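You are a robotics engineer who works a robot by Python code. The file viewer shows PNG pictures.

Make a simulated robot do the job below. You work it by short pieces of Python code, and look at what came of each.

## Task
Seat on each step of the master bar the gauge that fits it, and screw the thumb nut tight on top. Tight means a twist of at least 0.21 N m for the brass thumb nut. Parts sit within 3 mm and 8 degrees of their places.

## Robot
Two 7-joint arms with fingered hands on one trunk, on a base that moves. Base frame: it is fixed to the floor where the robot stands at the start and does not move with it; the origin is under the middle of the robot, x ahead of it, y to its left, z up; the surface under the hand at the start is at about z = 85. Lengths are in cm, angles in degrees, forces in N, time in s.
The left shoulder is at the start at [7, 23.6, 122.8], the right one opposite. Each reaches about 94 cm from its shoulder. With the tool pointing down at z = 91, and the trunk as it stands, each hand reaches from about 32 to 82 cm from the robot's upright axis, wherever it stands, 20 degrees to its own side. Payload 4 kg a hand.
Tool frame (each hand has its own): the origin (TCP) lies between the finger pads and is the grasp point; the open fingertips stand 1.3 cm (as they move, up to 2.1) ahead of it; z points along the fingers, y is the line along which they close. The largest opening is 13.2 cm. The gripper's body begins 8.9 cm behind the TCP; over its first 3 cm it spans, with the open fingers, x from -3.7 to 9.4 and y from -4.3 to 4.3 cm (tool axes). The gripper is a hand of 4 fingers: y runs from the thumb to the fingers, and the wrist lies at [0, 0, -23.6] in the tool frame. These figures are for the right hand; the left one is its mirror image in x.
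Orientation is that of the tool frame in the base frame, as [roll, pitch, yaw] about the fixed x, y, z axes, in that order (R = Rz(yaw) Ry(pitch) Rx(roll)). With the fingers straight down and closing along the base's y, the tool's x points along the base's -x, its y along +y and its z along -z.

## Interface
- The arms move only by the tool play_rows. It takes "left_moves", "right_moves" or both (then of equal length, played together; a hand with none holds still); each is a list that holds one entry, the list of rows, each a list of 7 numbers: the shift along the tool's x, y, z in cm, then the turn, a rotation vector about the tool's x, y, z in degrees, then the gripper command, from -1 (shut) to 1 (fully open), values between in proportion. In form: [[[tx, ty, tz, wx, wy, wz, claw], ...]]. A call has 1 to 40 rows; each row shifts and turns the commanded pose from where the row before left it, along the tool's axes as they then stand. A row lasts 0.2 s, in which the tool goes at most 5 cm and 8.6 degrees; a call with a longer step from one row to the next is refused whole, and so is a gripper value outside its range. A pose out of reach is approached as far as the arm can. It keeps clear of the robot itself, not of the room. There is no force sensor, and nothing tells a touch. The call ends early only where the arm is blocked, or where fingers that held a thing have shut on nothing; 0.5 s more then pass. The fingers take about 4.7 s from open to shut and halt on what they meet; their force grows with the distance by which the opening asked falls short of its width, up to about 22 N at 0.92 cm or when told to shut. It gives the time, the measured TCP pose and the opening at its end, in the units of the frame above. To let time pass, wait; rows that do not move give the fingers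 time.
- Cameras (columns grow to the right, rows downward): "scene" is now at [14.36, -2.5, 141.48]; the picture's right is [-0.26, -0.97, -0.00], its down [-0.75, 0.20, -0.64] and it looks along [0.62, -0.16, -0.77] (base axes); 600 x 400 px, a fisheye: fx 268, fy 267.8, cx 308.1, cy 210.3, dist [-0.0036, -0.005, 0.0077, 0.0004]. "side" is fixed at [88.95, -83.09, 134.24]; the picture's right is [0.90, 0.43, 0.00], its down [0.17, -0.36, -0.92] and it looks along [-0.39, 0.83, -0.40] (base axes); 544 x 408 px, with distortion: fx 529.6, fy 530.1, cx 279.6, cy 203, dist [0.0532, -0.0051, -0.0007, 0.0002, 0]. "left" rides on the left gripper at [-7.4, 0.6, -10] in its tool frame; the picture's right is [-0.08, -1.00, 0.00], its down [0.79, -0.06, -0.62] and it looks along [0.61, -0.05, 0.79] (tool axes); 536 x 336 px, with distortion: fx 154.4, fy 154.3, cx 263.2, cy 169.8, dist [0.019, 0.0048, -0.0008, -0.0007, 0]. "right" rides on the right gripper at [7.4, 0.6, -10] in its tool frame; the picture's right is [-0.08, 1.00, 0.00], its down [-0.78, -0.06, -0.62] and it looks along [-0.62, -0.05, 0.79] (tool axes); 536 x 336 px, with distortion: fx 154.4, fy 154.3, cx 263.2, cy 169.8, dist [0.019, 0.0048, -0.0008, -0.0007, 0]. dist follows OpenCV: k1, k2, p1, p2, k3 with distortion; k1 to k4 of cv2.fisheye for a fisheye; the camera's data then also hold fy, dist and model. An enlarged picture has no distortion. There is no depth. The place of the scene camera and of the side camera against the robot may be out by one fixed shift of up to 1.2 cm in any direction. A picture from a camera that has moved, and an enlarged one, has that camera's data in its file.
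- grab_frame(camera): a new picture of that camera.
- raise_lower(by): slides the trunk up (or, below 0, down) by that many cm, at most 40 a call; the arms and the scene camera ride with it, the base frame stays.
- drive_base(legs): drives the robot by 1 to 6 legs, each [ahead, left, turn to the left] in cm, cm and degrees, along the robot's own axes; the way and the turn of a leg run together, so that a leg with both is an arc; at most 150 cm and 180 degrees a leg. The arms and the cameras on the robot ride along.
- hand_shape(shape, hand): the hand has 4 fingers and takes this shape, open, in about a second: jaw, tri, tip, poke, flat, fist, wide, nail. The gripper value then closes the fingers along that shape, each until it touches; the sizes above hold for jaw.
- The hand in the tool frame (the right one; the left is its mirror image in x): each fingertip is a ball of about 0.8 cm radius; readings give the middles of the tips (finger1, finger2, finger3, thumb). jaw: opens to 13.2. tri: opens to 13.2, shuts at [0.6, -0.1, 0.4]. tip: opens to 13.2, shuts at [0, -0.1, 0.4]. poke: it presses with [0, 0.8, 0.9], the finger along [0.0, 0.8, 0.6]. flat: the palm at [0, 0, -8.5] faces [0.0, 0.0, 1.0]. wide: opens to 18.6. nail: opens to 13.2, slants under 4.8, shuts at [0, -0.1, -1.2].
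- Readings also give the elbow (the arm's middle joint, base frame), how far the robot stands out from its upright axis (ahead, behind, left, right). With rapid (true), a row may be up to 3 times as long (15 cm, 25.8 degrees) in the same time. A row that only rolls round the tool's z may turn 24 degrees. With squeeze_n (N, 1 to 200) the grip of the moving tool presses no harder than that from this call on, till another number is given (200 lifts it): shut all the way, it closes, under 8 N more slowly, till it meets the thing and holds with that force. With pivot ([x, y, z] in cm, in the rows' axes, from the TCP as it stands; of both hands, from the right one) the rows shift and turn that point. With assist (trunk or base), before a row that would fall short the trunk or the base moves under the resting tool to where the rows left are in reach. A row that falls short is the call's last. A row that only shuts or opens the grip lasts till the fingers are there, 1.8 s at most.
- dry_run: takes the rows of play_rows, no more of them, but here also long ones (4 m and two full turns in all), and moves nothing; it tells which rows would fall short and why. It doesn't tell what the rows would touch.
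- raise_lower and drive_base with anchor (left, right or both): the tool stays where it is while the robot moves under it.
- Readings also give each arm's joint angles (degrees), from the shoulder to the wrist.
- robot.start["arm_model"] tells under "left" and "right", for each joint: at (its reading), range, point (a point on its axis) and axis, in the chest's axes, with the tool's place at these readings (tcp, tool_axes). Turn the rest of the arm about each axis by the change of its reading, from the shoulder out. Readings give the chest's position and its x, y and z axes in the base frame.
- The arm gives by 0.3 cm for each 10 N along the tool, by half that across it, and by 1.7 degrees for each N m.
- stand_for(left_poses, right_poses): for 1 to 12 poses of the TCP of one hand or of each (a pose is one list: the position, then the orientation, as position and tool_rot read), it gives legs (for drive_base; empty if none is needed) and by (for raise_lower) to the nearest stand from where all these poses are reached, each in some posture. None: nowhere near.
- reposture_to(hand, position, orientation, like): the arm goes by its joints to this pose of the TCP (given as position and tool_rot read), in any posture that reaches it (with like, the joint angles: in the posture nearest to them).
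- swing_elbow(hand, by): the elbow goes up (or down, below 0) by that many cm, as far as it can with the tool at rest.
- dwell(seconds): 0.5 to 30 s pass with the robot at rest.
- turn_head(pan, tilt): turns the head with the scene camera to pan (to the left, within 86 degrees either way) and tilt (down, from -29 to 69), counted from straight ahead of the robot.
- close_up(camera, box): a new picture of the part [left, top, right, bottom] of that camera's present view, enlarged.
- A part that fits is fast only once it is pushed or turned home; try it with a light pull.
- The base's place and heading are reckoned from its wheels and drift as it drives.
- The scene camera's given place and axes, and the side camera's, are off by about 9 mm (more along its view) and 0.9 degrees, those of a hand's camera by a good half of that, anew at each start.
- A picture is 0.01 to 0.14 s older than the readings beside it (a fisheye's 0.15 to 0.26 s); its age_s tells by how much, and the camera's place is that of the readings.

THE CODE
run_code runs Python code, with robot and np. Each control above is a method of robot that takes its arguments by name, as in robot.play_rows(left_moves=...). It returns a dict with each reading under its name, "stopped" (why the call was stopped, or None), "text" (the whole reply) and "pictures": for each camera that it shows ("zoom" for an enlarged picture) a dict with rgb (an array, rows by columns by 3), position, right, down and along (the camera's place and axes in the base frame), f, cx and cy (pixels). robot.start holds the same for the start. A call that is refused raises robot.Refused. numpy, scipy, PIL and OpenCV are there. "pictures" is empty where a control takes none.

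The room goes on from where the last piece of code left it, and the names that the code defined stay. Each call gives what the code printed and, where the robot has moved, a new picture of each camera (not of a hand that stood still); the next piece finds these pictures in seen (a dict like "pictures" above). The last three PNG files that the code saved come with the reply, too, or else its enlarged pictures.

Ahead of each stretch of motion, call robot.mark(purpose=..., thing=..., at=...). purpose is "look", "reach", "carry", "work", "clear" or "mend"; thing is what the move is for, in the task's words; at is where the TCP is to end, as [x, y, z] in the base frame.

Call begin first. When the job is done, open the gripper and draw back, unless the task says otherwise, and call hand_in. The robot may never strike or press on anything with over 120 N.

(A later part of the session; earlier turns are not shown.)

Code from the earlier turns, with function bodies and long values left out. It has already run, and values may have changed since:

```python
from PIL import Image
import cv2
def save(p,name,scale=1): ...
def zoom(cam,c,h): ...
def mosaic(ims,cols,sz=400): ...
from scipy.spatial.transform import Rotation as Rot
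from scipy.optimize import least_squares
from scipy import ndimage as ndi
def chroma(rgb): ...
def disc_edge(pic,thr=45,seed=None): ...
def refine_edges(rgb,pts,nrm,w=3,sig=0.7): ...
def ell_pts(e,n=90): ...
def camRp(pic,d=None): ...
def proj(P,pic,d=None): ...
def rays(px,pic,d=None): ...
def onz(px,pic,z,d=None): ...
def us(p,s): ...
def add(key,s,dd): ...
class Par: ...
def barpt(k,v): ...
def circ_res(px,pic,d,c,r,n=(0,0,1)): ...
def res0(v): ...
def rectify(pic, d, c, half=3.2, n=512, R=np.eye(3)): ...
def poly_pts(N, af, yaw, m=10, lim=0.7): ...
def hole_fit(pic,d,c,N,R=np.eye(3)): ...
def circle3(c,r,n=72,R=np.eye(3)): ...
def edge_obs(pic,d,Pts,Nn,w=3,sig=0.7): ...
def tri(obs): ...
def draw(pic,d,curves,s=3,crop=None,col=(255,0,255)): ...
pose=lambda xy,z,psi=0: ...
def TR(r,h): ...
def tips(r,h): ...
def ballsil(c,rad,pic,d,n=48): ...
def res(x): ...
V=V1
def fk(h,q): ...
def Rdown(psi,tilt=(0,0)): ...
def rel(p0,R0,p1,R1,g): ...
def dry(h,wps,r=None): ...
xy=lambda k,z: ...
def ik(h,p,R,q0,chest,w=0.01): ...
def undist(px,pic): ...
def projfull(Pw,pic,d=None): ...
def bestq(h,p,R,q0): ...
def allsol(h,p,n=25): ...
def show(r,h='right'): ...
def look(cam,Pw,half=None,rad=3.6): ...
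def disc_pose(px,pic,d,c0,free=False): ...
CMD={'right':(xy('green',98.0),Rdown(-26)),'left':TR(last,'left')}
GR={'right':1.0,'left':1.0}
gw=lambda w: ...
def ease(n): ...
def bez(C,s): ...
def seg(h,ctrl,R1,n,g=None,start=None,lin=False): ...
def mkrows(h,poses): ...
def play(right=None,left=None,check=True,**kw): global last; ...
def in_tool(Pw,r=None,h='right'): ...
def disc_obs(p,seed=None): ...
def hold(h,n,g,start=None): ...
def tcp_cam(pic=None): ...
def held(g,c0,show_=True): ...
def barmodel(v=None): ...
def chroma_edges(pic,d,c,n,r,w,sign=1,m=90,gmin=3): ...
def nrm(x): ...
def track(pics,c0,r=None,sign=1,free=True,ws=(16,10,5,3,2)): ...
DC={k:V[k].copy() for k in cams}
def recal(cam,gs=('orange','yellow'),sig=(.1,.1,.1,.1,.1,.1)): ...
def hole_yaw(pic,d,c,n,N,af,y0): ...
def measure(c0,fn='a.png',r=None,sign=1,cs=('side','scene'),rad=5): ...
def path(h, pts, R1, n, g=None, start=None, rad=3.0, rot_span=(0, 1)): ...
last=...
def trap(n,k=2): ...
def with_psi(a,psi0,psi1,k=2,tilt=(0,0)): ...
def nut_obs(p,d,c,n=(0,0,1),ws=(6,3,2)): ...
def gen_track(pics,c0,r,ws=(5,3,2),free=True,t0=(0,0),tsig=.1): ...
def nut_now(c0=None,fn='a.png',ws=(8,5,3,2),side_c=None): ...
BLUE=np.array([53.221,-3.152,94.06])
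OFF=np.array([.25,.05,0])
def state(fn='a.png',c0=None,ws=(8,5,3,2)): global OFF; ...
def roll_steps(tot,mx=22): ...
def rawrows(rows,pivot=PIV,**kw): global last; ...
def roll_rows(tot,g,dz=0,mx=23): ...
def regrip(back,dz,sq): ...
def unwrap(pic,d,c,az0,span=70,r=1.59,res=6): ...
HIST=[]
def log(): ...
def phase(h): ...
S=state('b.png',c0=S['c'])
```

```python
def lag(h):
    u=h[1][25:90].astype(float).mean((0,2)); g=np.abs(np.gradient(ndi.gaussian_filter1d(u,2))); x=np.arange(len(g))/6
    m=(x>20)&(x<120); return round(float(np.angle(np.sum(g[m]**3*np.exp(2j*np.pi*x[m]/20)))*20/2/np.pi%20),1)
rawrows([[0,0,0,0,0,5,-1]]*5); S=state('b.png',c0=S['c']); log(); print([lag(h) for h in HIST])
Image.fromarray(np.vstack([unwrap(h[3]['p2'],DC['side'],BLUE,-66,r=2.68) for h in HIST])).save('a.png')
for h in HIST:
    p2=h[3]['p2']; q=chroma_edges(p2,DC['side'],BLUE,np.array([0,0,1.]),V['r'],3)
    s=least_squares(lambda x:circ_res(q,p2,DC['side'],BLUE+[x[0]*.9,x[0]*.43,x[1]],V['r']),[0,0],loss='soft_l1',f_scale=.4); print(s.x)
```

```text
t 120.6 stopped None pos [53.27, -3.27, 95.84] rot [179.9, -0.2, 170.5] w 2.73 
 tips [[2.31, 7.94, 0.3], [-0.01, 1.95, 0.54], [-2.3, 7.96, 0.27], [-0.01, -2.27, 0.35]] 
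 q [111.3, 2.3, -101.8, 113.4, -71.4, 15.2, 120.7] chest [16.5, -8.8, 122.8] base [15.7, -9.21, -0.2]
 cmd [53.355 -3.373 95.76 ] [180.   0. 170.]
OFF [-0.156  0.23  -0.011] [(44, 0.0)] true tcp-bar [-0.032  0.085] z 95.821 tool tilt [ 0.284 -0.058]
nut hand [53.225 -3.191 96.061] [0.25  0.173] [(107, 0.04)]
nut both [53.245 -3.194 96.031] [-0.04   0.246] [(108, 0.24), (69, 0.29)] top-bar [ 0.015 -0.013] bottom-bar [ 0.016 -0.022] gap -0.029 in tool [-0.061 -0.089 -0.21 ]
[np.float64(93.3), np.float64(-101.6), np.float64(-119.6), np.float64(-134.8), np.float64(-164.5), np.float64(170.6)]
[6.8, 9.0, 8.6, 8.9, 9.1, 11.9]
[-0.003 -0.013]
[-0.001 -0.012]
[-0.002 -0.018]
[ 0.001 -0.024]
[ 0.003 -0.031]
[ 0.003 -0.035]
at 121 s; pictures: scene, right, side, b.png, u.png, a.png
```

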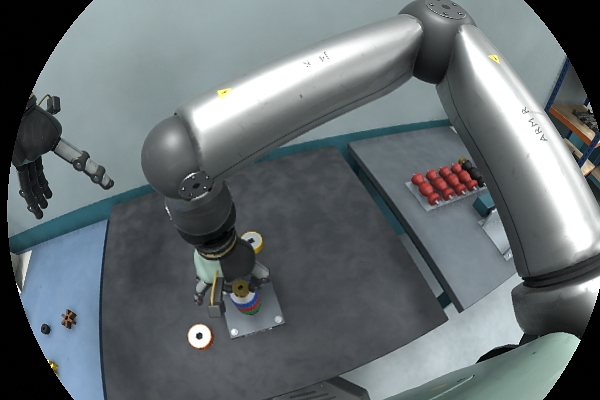

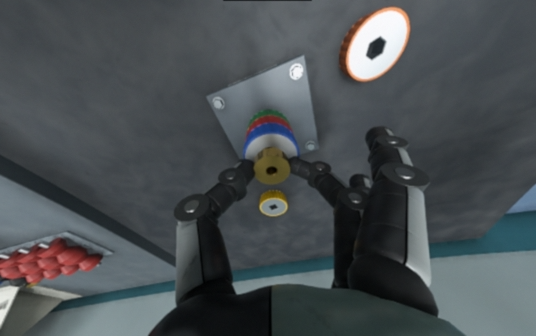

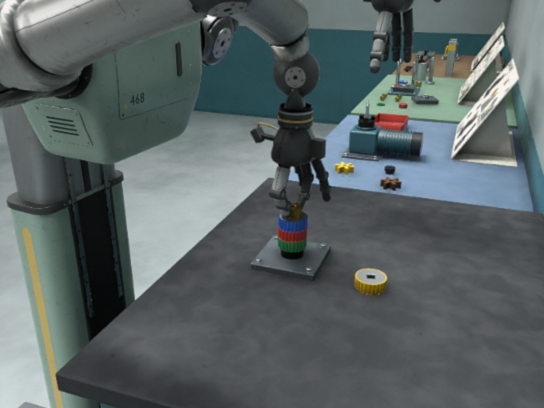

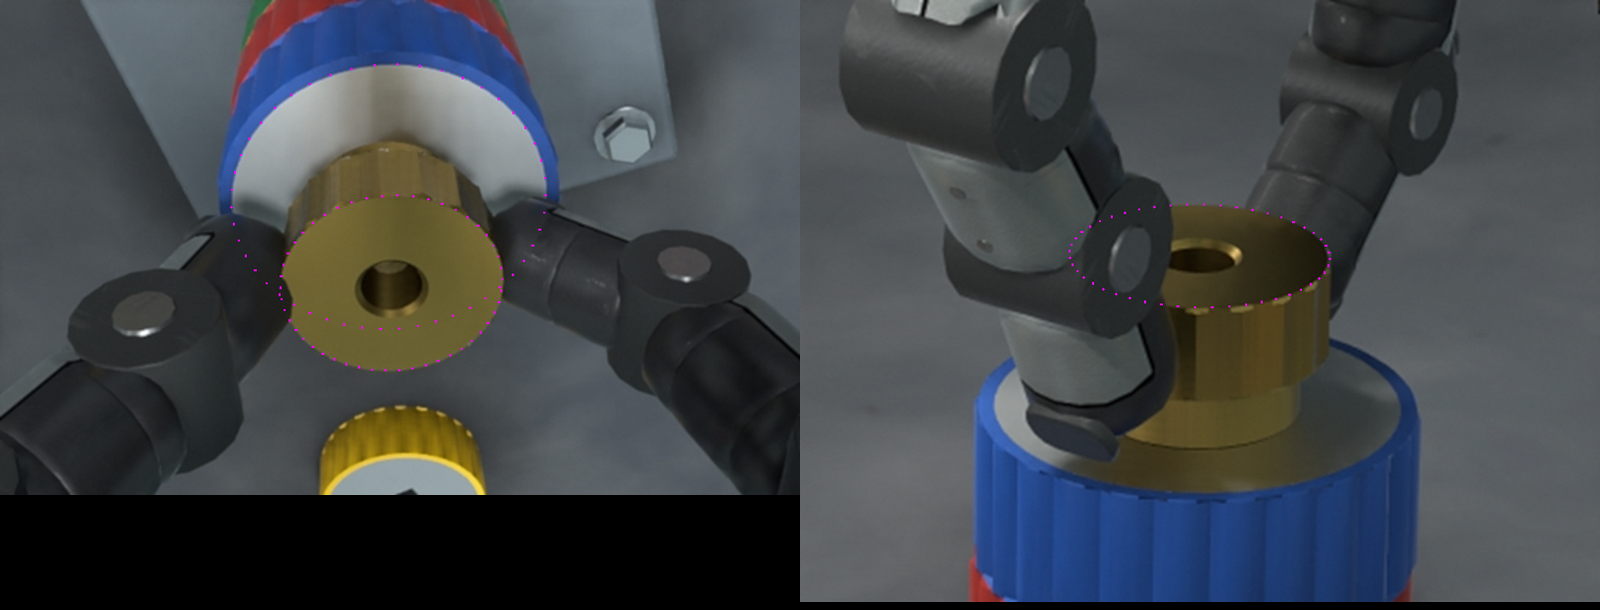

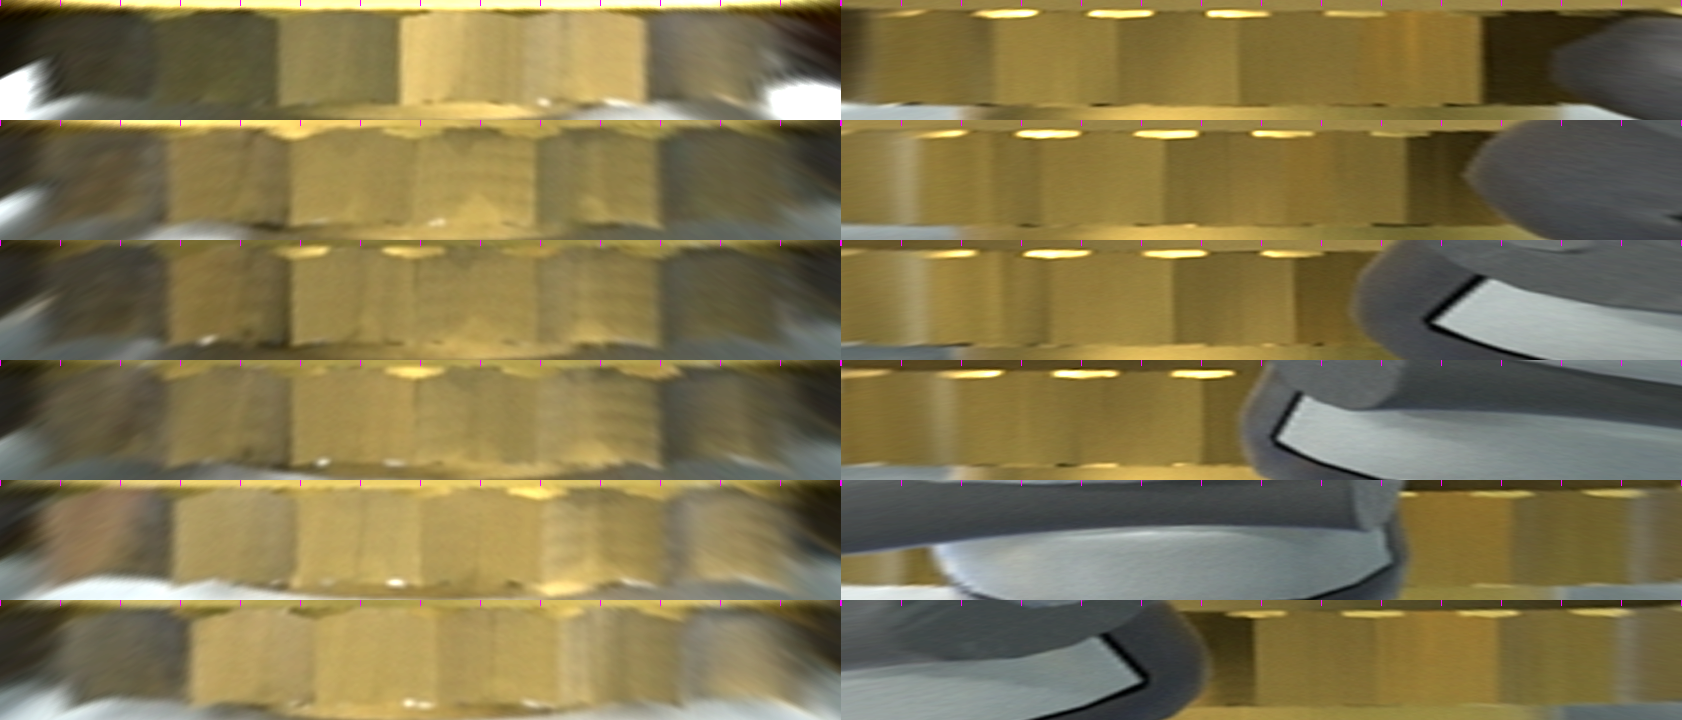

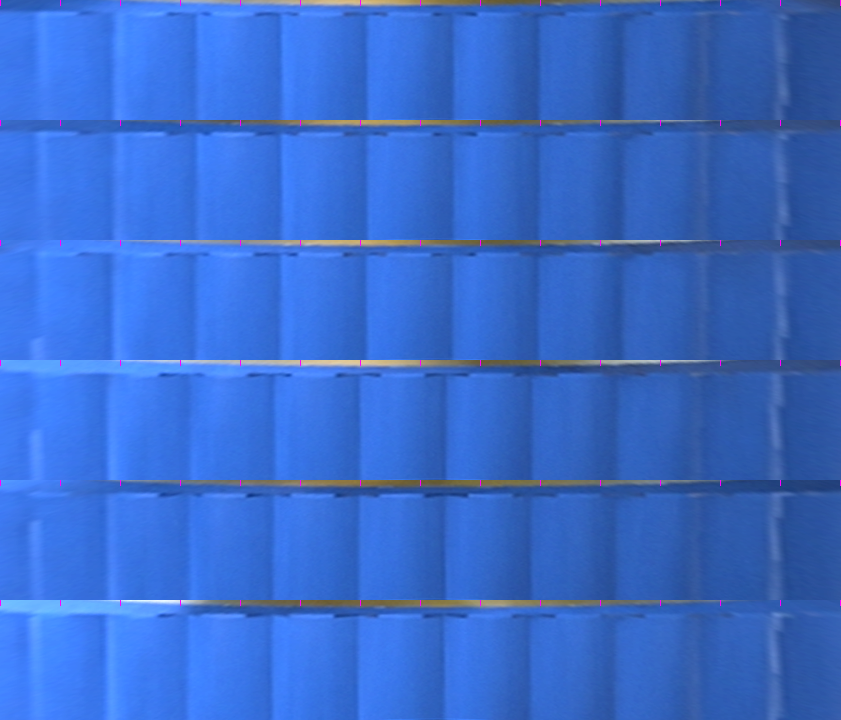

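```python
def bluez(h):
    p2=h[3]['p2']; q=chroma_edges(p2,DC['side'],BLUE,np.array([0,0,1.]),V['r'],3)
    return round(float(least_squares(lambda x:circ_res(q,p2,DC['side'],BLUE+[x[0]*.9,x[0]*.43,x[1]],V['r']),[0,0],loss='soft_l1',f_scale=.4).x[1]),4)
rawrows([[0,0,0,0,0,3.75,-1]]*4); S=state('b.png',c0=S['c']); log(); print([lag(h) for h in HIST],[bluez(h) for h in HIST])
```

```text
t 121.7 stopped None pos [53.28, -3.28, 95.87] rot [-180.0, -0.2, 155.8] w 2.73 
 tips [[2.31, 7.94, 0.3], [-0.01, 1.95, 0.54], [-2.3, 7.96, 0.27], [-0.01, -2.27, 0.35]] 
 q [113.3, 1.9, -103.6, 113.7, -68.9, 16.2, 136.3] chest [16.49, -8.8, 122.75] base [15.7, -9.21, -0.2]
 cmd [53.38  -3.389 95.76 ] [-180.    0.  155.]
OFF [ 0.019  0.169 -0.072] [(44, 0.03)] true tcp-bar [-0.015  0.098] z 95.858 tool tilt [0.194 0.032]
nut hand [53.222 -3.187 96.063] [0.215 0.052] [(109, 0.03)]
nut both [53.244 -3.199 96.028] [-0.035  0.131] [(109, 0.23), (83, 0.33)] top-bar [ 0.014 -0.018] bottom-bar [ 0.015 -0.023] gap -0.032 in tool [-0.073 -0.094 -0.17 ]
[np.float64(93.3), np.float64(-101.6), np.float64(-119.6), np.float64(-134.8), np.float64(-164.5), np.float64(170.6), np.float64(155.8)]
[6.8, 9.0, 8.6, 8.9, 9.1, 11.9, 15.9] [-0.0128, -0.0122, -0.0184, -0.0239, -0.0308, -0.0353, -0.0375]
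at 122 s; pictures: scene, right, side, b.png, u.png
```

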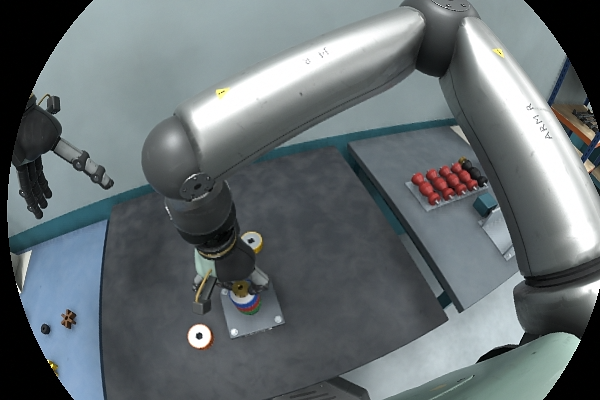

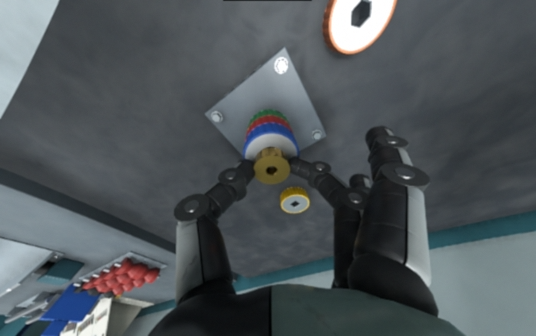

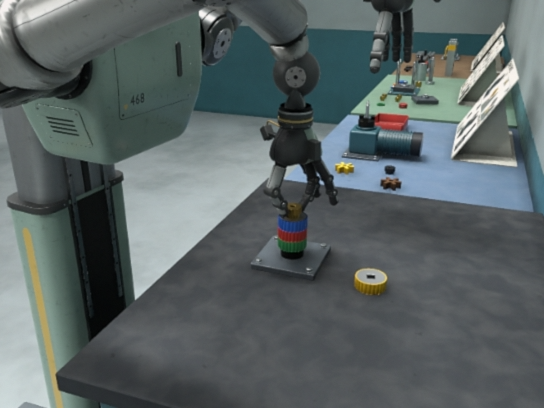

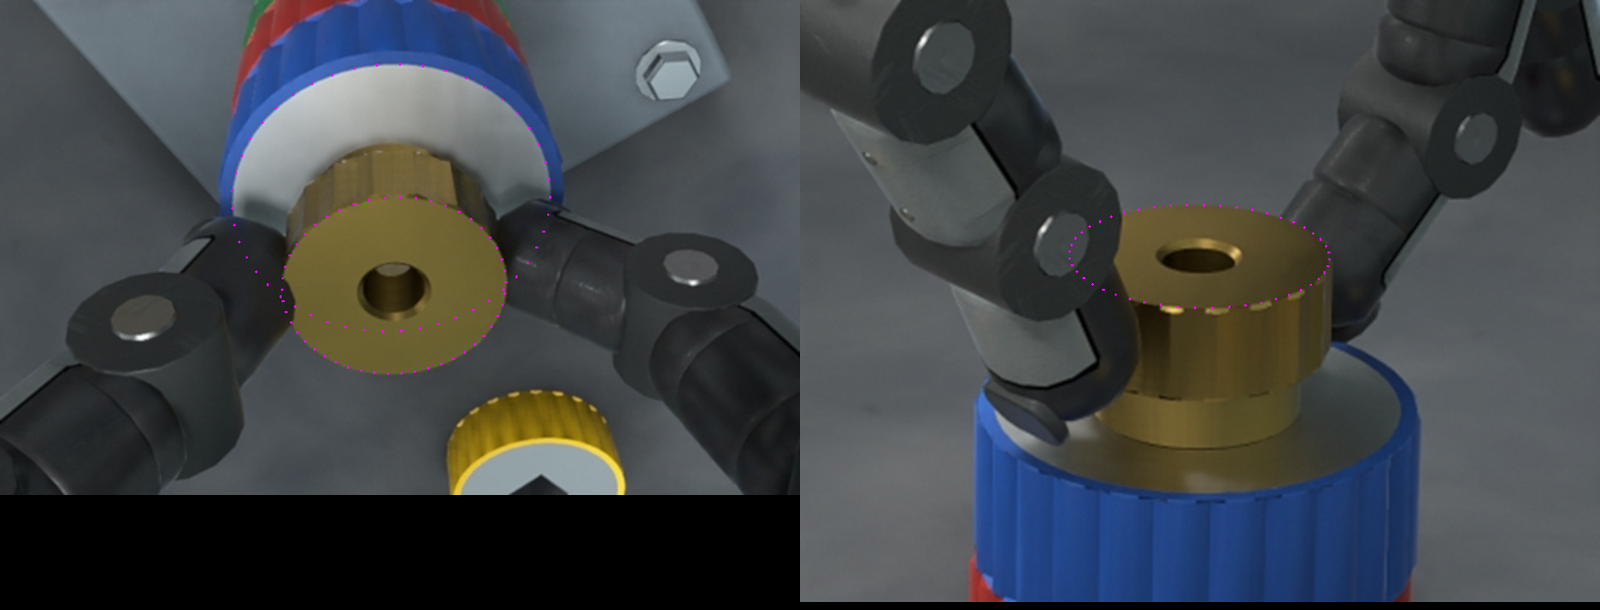

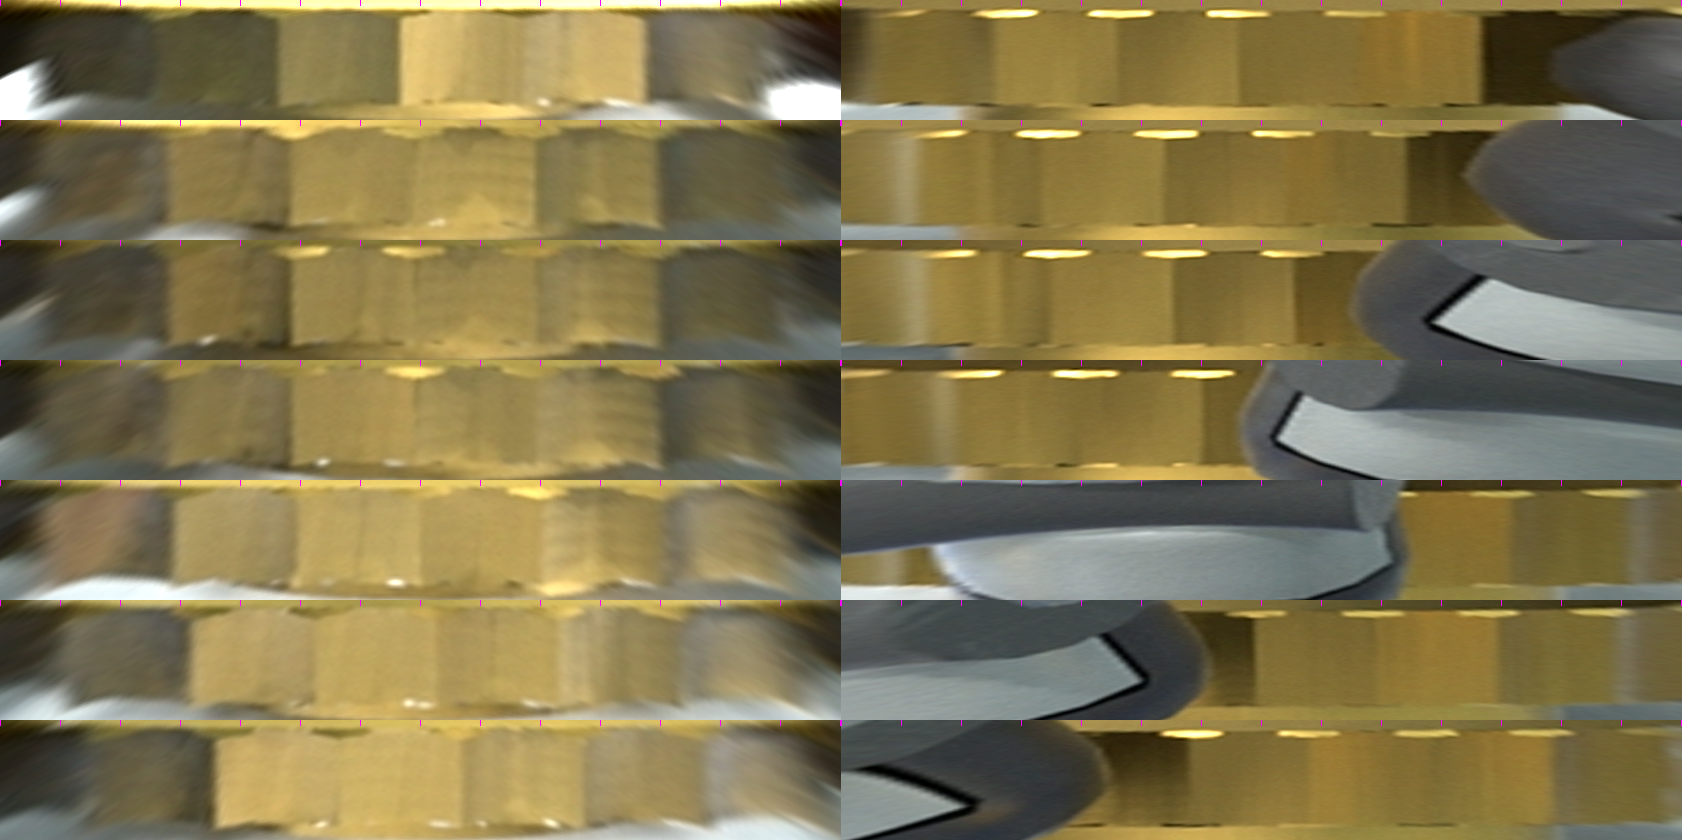

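```python
rawrows([[0,0,0,0,0,3.75,-1]]*4); S=state('b.png',c0=S['c']); log(); print([lag(h) for h in HIST],[bluez(h) for h in HIST])
loaded=last; PL=look('right',xy('bar',87),rad=9); save(PL,'a.png',2)
```

```text
t 122.8 stopped None pos [53.3, -3.32, 95.97] rot [179.8, 0.3, 140.7] w 2.74 
 tips [[2.31, 7.94, 0.3], [-0.01, 1.95, 0.54], [-2.3, 7.96, 0.27], [-0.01, -2.27, 0.35]] 
 q [111.9, 2.1, -102.1, 113.5, -71.1, 15.2, 150.8] chest [16.45, -8.82, 122.76] base [15.7, -9.21, -0.2]
 cmd [53.4   -3.411 95.76 ] [180.   0. 140.]
OFF [-0.015  0.276  0.008] [(45, 0.02)] true tcp-bar [0.049 0.062] z 95.891 tool tilt [-0.285  0.068]
nut hand [53.226 -3.195 96.053] [ 0.029 -0.086] [(111, 0.07)]
nut both [53.237 -3.207 96.029] [-0.087  0.098] [(111, 0.23), (97, 0.25)] top-bar [ 0.007 -0.026] bottom-bar [ 0.01  -0.029] gap -0.031 in tool [-0.024 -0.095 -0.139]
[np.float64(93.3), np.float64(-101.6), np.float64(-119.6), np.float64(-134.8), np.float64(-164.5), np.float64(170.6), np.float64(155.8), np.float64(140.9)]
[6.8, 9.0, 8.6, 8.9, 9.1, 11.9, 15.9, 8.4] [-0.0128, -0.0122, -0.0184, -0.0239, -0.0308, -0.0353, -0.0375, -0.0374]
at 123 s; pictures: scene, right, side, b.png, u.png, a.png
```

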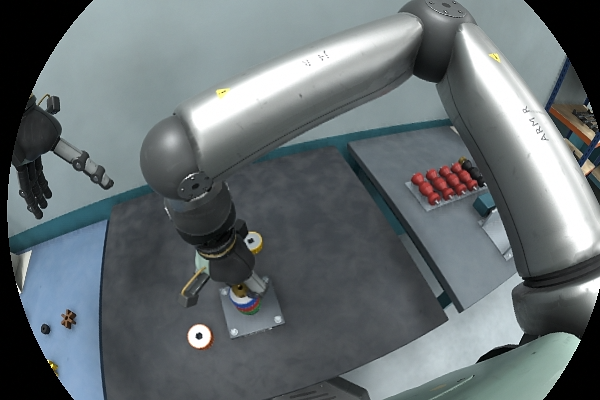

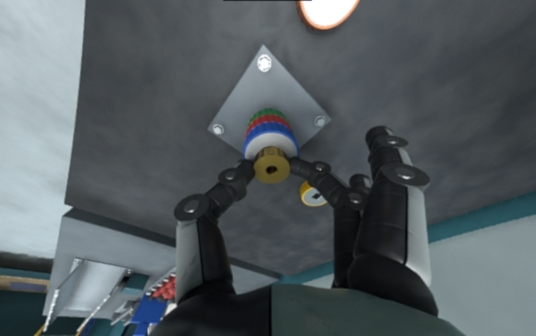

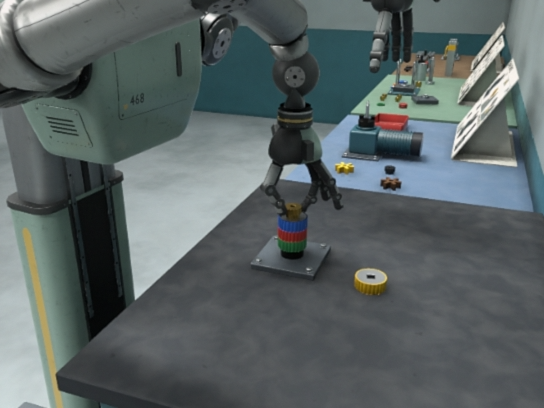

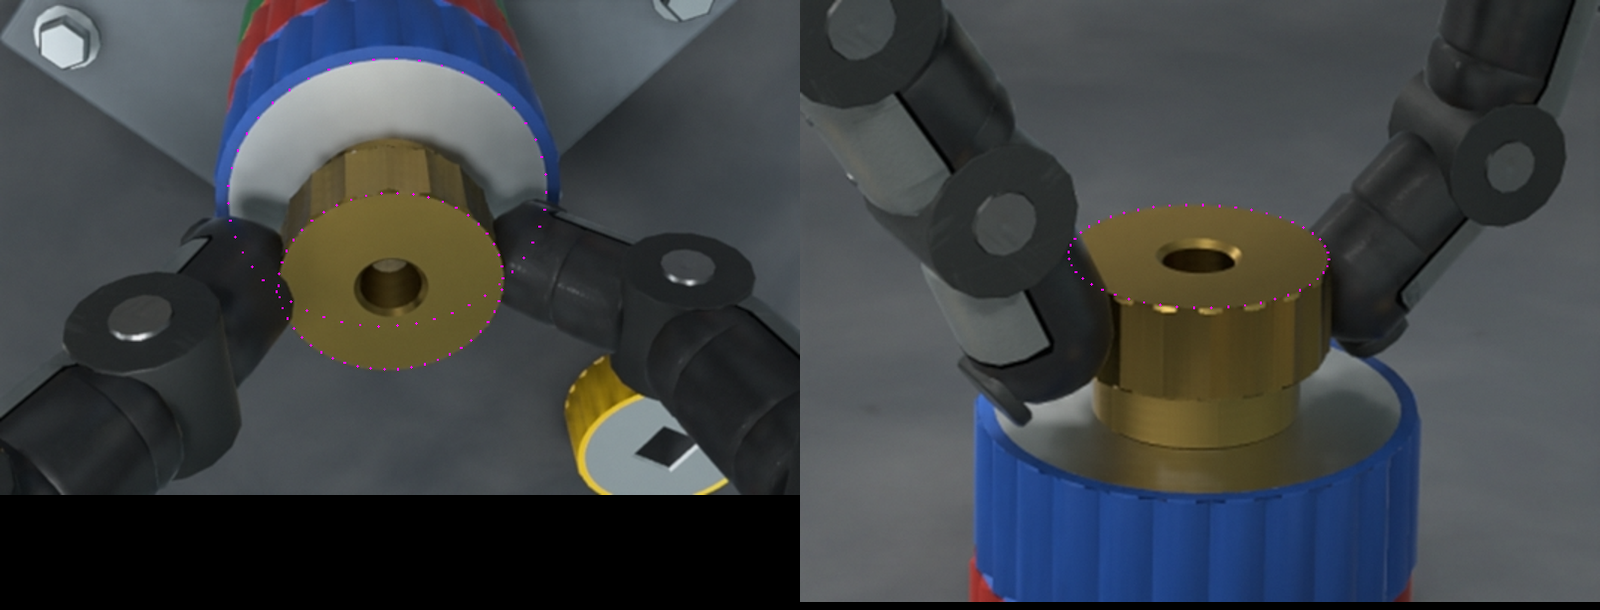

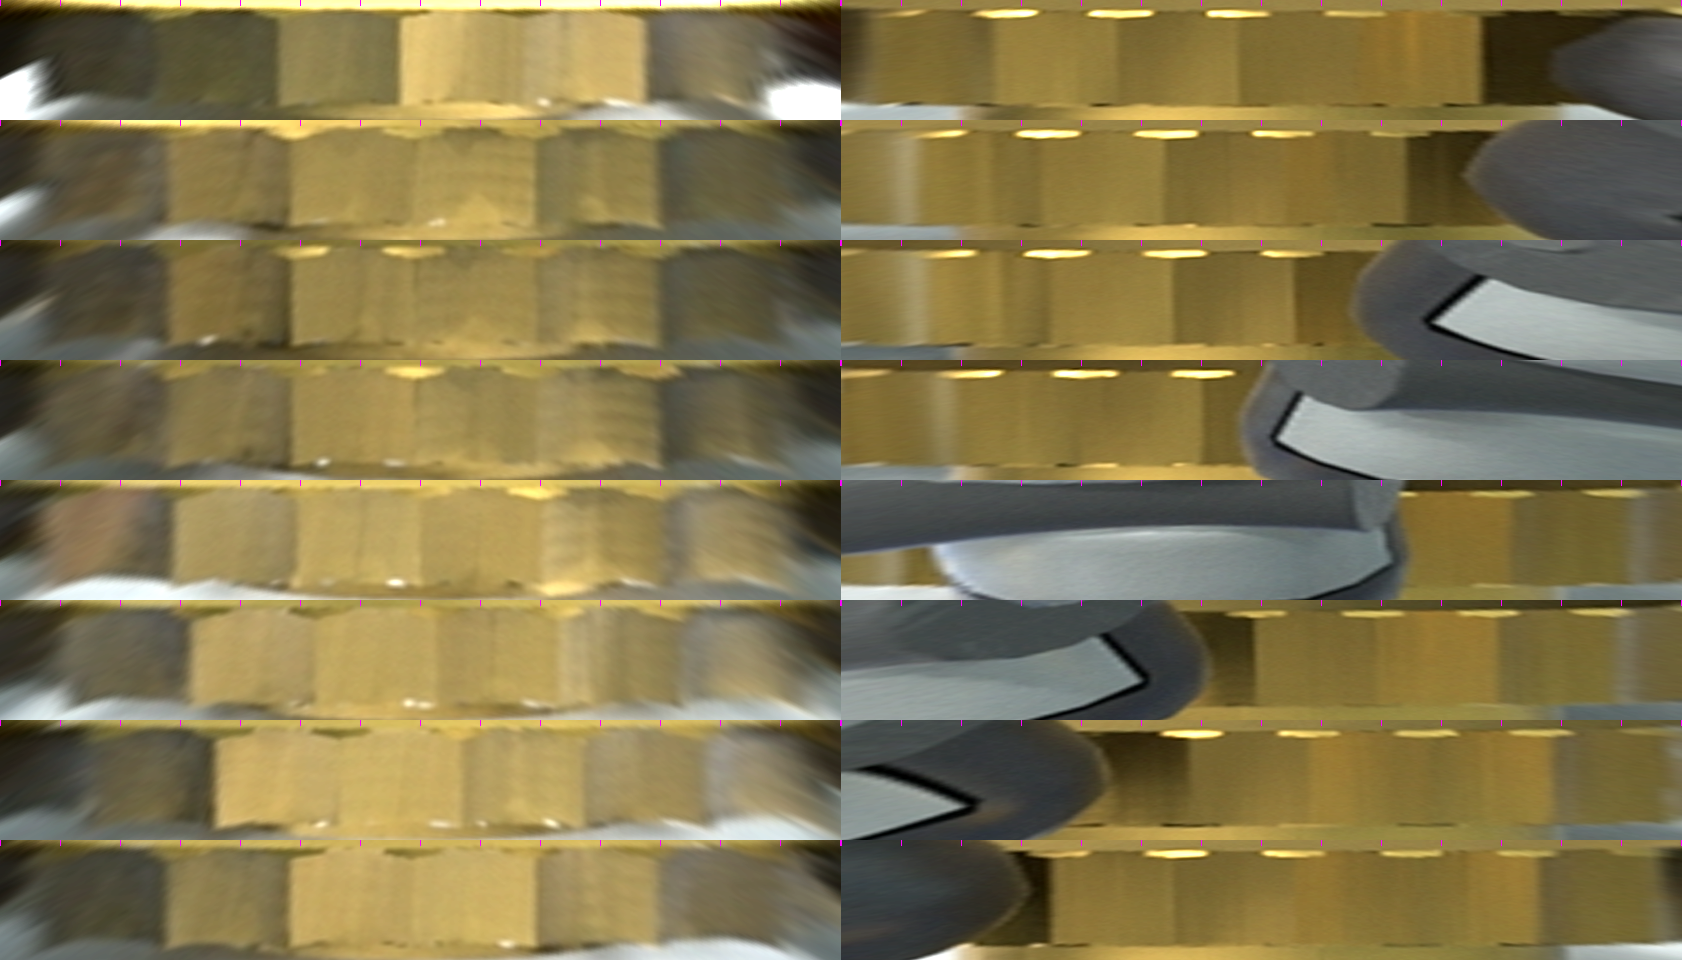

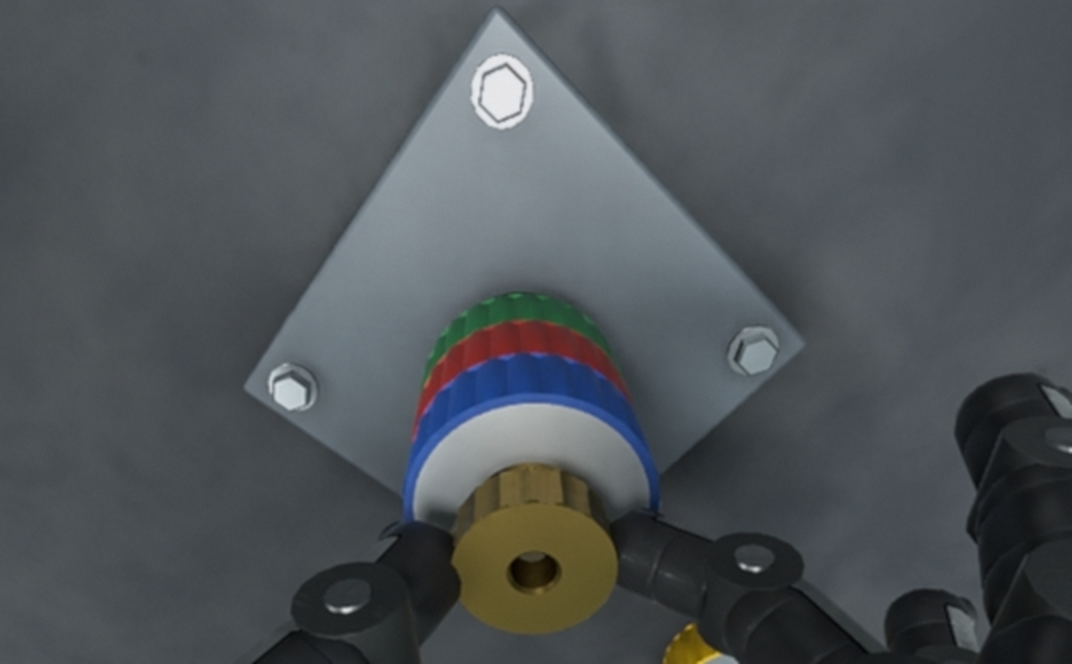

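```python
PLo=look('right',xy('orange',87),rad=4); FULL0=robot.close_up(camera='right',box=[90,0,450,230])['pictures']['zoom']
robot.mark(purpose='clear',thing='brass thumb nut',at=[51,-12,108])
rawrows([[0,0,0,0,0,0,gw(6.5)]])
PU=look('right',xy('bar',87),rad=9)
def patch_shift(pa,pb,c,half=.8):
    A=rectify(pa,V['right'],c,half,96).astype(np.float32).mean(2); Bm=rectify(pb,V['right'],c,half+.6,168).astype(np.float32).mean(2)
    r=cv2.matchTemplate(Bm,A,cv2.TM_CCOEFF_NORMED); j,i=np.unravel_index(r.argmax(),r.shape)
    sub=lambda a,b,c:.5*(a-c)/(a-2*b+c)
    di=i+sub(*r[j,i-1:i+2])-36; dj=j+sub(*r[j-1:j+2,i])-36; s=2*half/96
    return np.array([-dj*s,-di*s]),r.max()
X=[];D=[]
for a in (45,135,225):
    c=barpt(('b',a),V)-OFF; d,q=patch_shift(PL,PU,c); print(a,d,q); X.append(c[:2]);D.append(d)
X=np.array(X);D=np.array(D);Xc=X-X.mean(0);Dc=D-D.mean(0)
rot=np.degrees(np.sum(Xc[:,0]*Dc[:,1]-Xc[:,1]*Dc[:,0])/np.sum(Xc**2))
yw=lambda p:Rot.from_matrix(tcp_cam(p)[1]).as_euler('xyz',degrees=True)[2]
sb=yw(PU)-yw(PL)-rot; print('yaw',yw(PL),yw(PU),'apparent',rot,'true spring-back',sb,'twist',-sb/1.7)
S=state('b.png',c0=S['c']); log(); print([phase(h) for h in HIST[-2:]],[bluez(h) for h in HIST])
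```

```text
t 125.2 stopped None pos [53.34, -3.27, 95.84] rot [-180.0, 0.1, 140.5] w 6.45 
 tips [[2.29, 10.22, -1.21], [-0.03, 4.0, 0.45], [-2.31, 10.27, -1.17], [-0.04, -4.21, 0.3]] 
 q [111.8, 2.0, -102.1, 113.4, -71.1, 15.2, 151.0] chest [16.46, -8.78, 122.75] base [15.7, -9.21, -0.2]
 cmd [53.4   -3.411 95.76 ] [180.   0. 140.]
45 [0.1   0.062] 0.9807892
135 [0.077 0.08 ] 0.977485
225 [0.062 0.048] 0.98673624
yaw 140.90347981039082 140.52706832859923 apparent -0.10153702226793791 true spring-back -0.2748744595236545 twist 0.16169085854332618
OFF [-0.088  0.198 -0.054] [(65, 0.0)] true tcp-bar [0.04  0.108] z 95.823 tool tilt [-0.159  0.131]
nut hand [53.227 -3.195 96.051] [ 0.181 -0.12 ] [(114, 0.19)]
nut both [53.237 -3.205 96.032] [0.036 0.123] [(114, 0.23), (117, 0.24)] top-bar [ 0.007 -0.024] bottom-bar [ 0.006 -0.029] gap -0.028 in tool [-0.06  -0.124 -0.209]
[np.float64(93.3), np.float64(-101.6), np.float64(-119.6), np.float64(-134.8), np.float64(-164.5), np.float64(170.6), np.float64(155.8), np.float64(140.9), np.float64(140.5)]
[(np.float64(14.7), np.float64(15.9)), (np.float64(15.4), np.float64(16.3))] [-0.0128, -0.0122, -0.0184, -0.0239, -0.0308, -0.0353, -0.0375, -0.0374, -0.0397]
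at 125 s; pictures: scene, right, side, b.png, u.png
```

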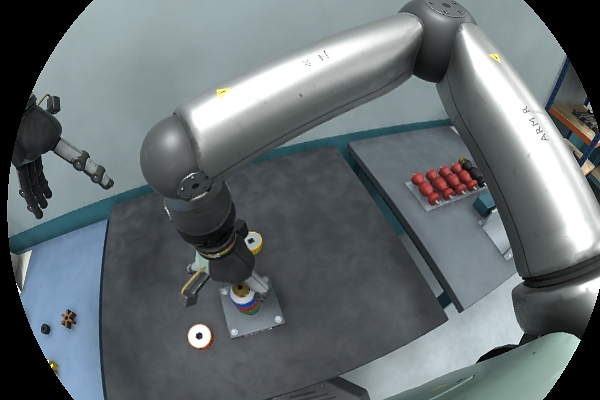

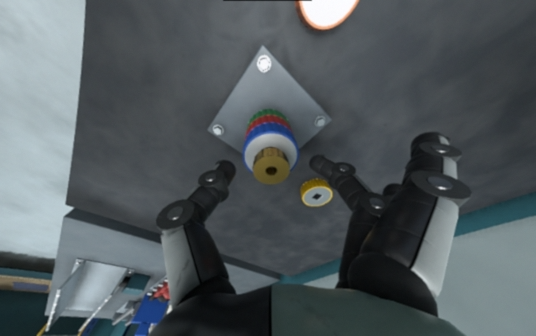

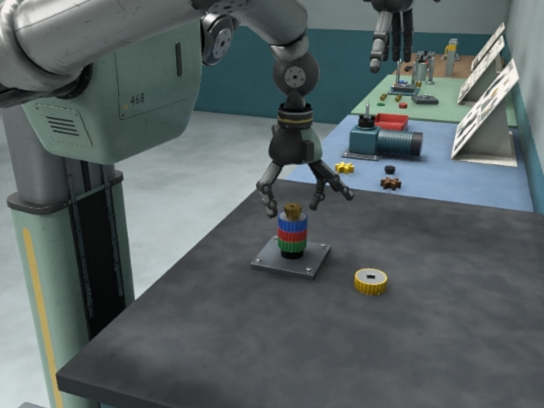

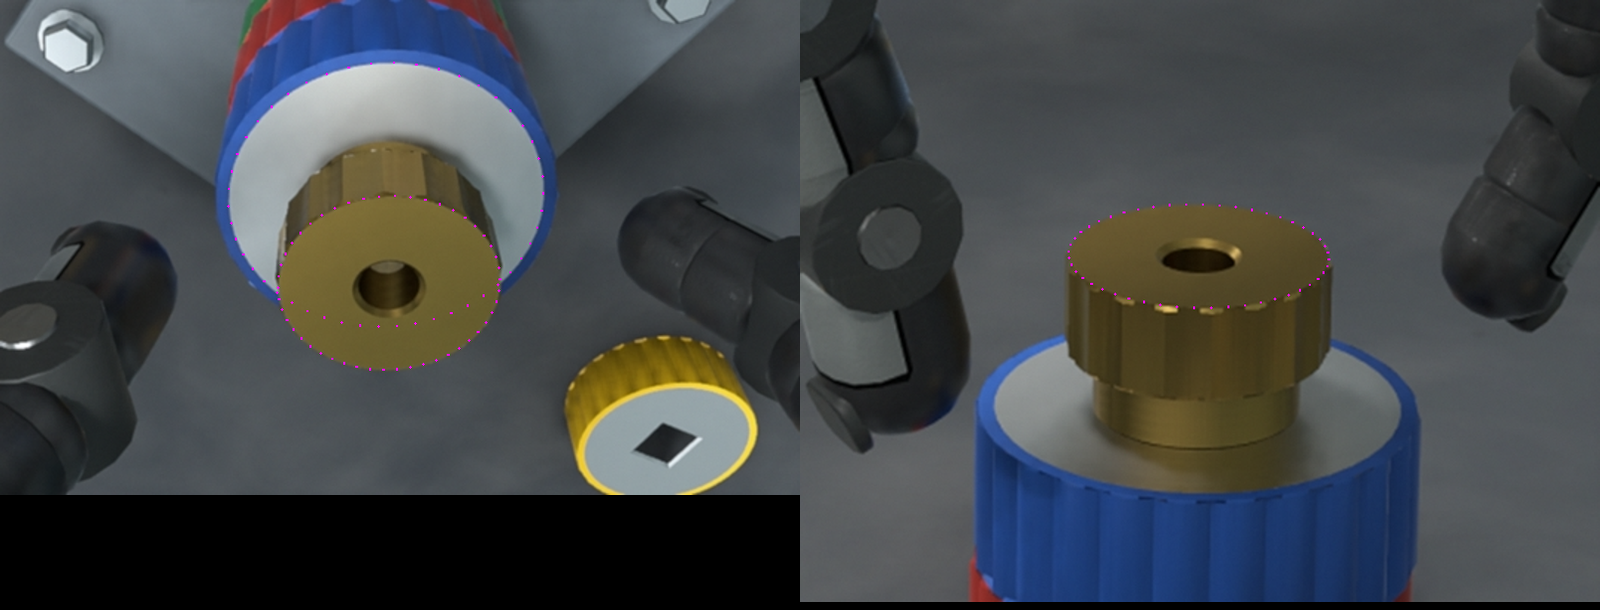

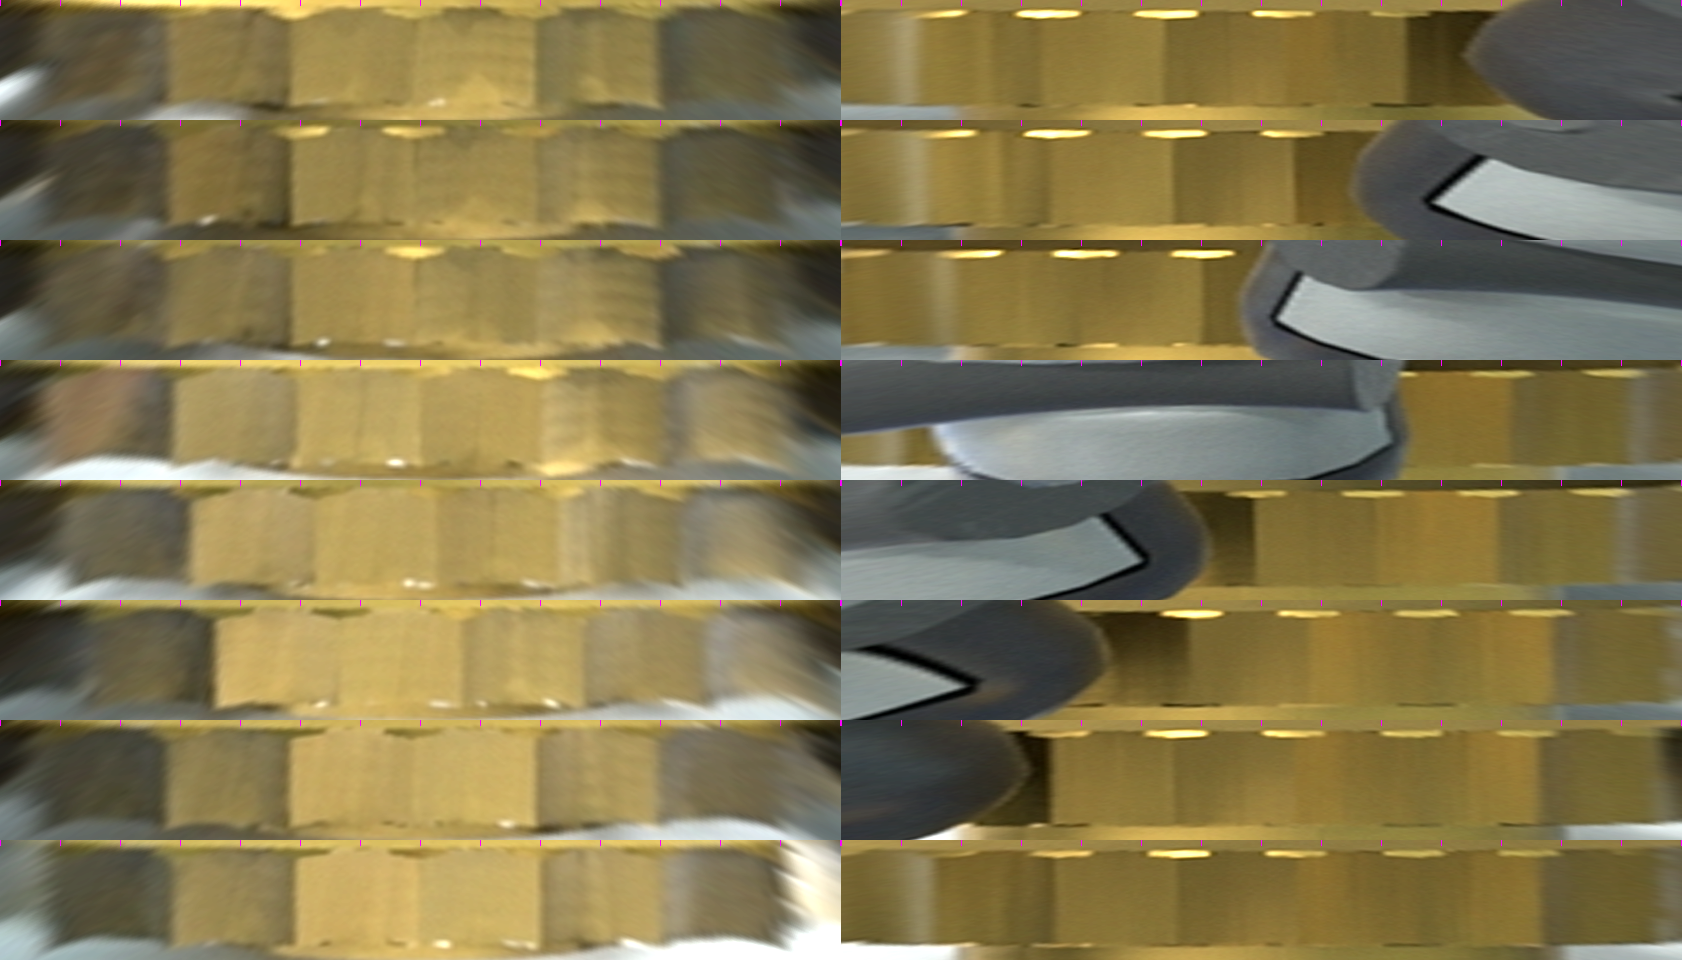

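```python
robot.mark(purpose='work',thing='brass thumb nut',at=[54.1,-3.7,95.7])
last=robot.hand_shape(shape='tri',hand='right'); show(last); GR['right']=1.0
```

```text
t 126.1 stopped None pos [53.34, -3.26, 95.84] rot [-180.0, 0.1, 140.5] w 13.18 
 tips [[2.28, 7.48, 0.52], [0.01, 7.22, 0.62], [-2.31, 10.27, -1.17], [0.02, -7.34, 0.47]] 
 q [111.8, 2.0, -102.1, 113.4, -71.1, 15.2, 151.0] chest [16.46, -8.77, 122.75] base [15.7, -9.21, -0.2]
at 126 s; pictures: scene, right, side
```

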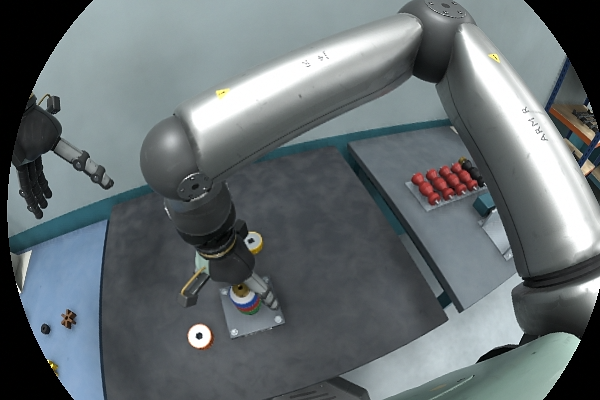

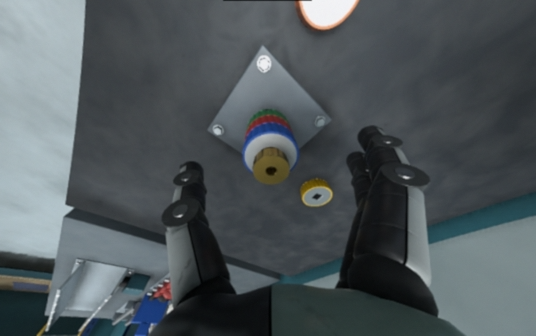

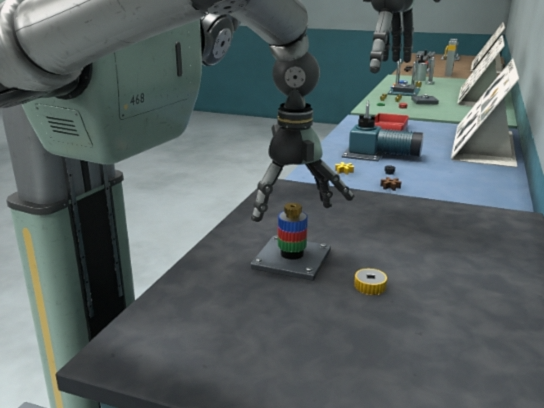

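```python
p0,R0=CMD['right']; AX=p0+R0@[0,-.124,.04]
PIV3=np.array([.88,-.12,0])
play(right=seg('right',[AX-Rdown(35)@PIV3],Rdown(35),16,gw(4.4)))
NT=np.array([.82,-.12,-.25]); S=state('a.png',c0=S['c']); log()
P_free=look('right',xy('bar',87),rad=9); print(yw(P_free))
```

```text
t 129.8 stopped None pos [53.97, -2.87, 95.77] rot [179.8, 0.2, -144.6] w 4.31 
 tips [[2.33, 2.99, 0.45], [0.07, 3.01, 0.51], [-2.31, 10.28, -1.14], [0.03, -3.28, 0.44]] 
 q [118.2, 0.1, -108.8, 113.0, -61.6, 18.6, 77.6] chest [16.47, -8.79, 122.84] base [15.7, -9.21, -0.2]
 cmd [53.972 -2.903 95.72 ] [-180.    0. -145.]
OFF [-0.117  0.04   0.057] [(65, 0.01)] true tcp-bar [0.605 0.442] z 95.773 tool tilt [ 0.058 -0.344]
nut hand [53.223 -3.191 96.056] [0.229 0.418] [(113, 0.21)]
nut both [53.238 -3.181 96.024] [0.022 0.01 ] [(111, 0.22), (75, 0.28)] top-bar [ 0.008 -0.   ] bottom-bar [ 0.007 -0.001] gap -0.036 in tool [ 0.742 -0.012 -0.253]
[np.float64(93.3), np.float64(-101.6), np.float64(-119.6), np.float64(-134.8), np.float64(-164.5), np.float64(170.6), np.float64(155.8), np.float64(140.9), np.float64(140.5), np.float64(-144.5)]
-144.48288768231478
at 130 s; pictures: scene, right, side, a.png, u.png
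```

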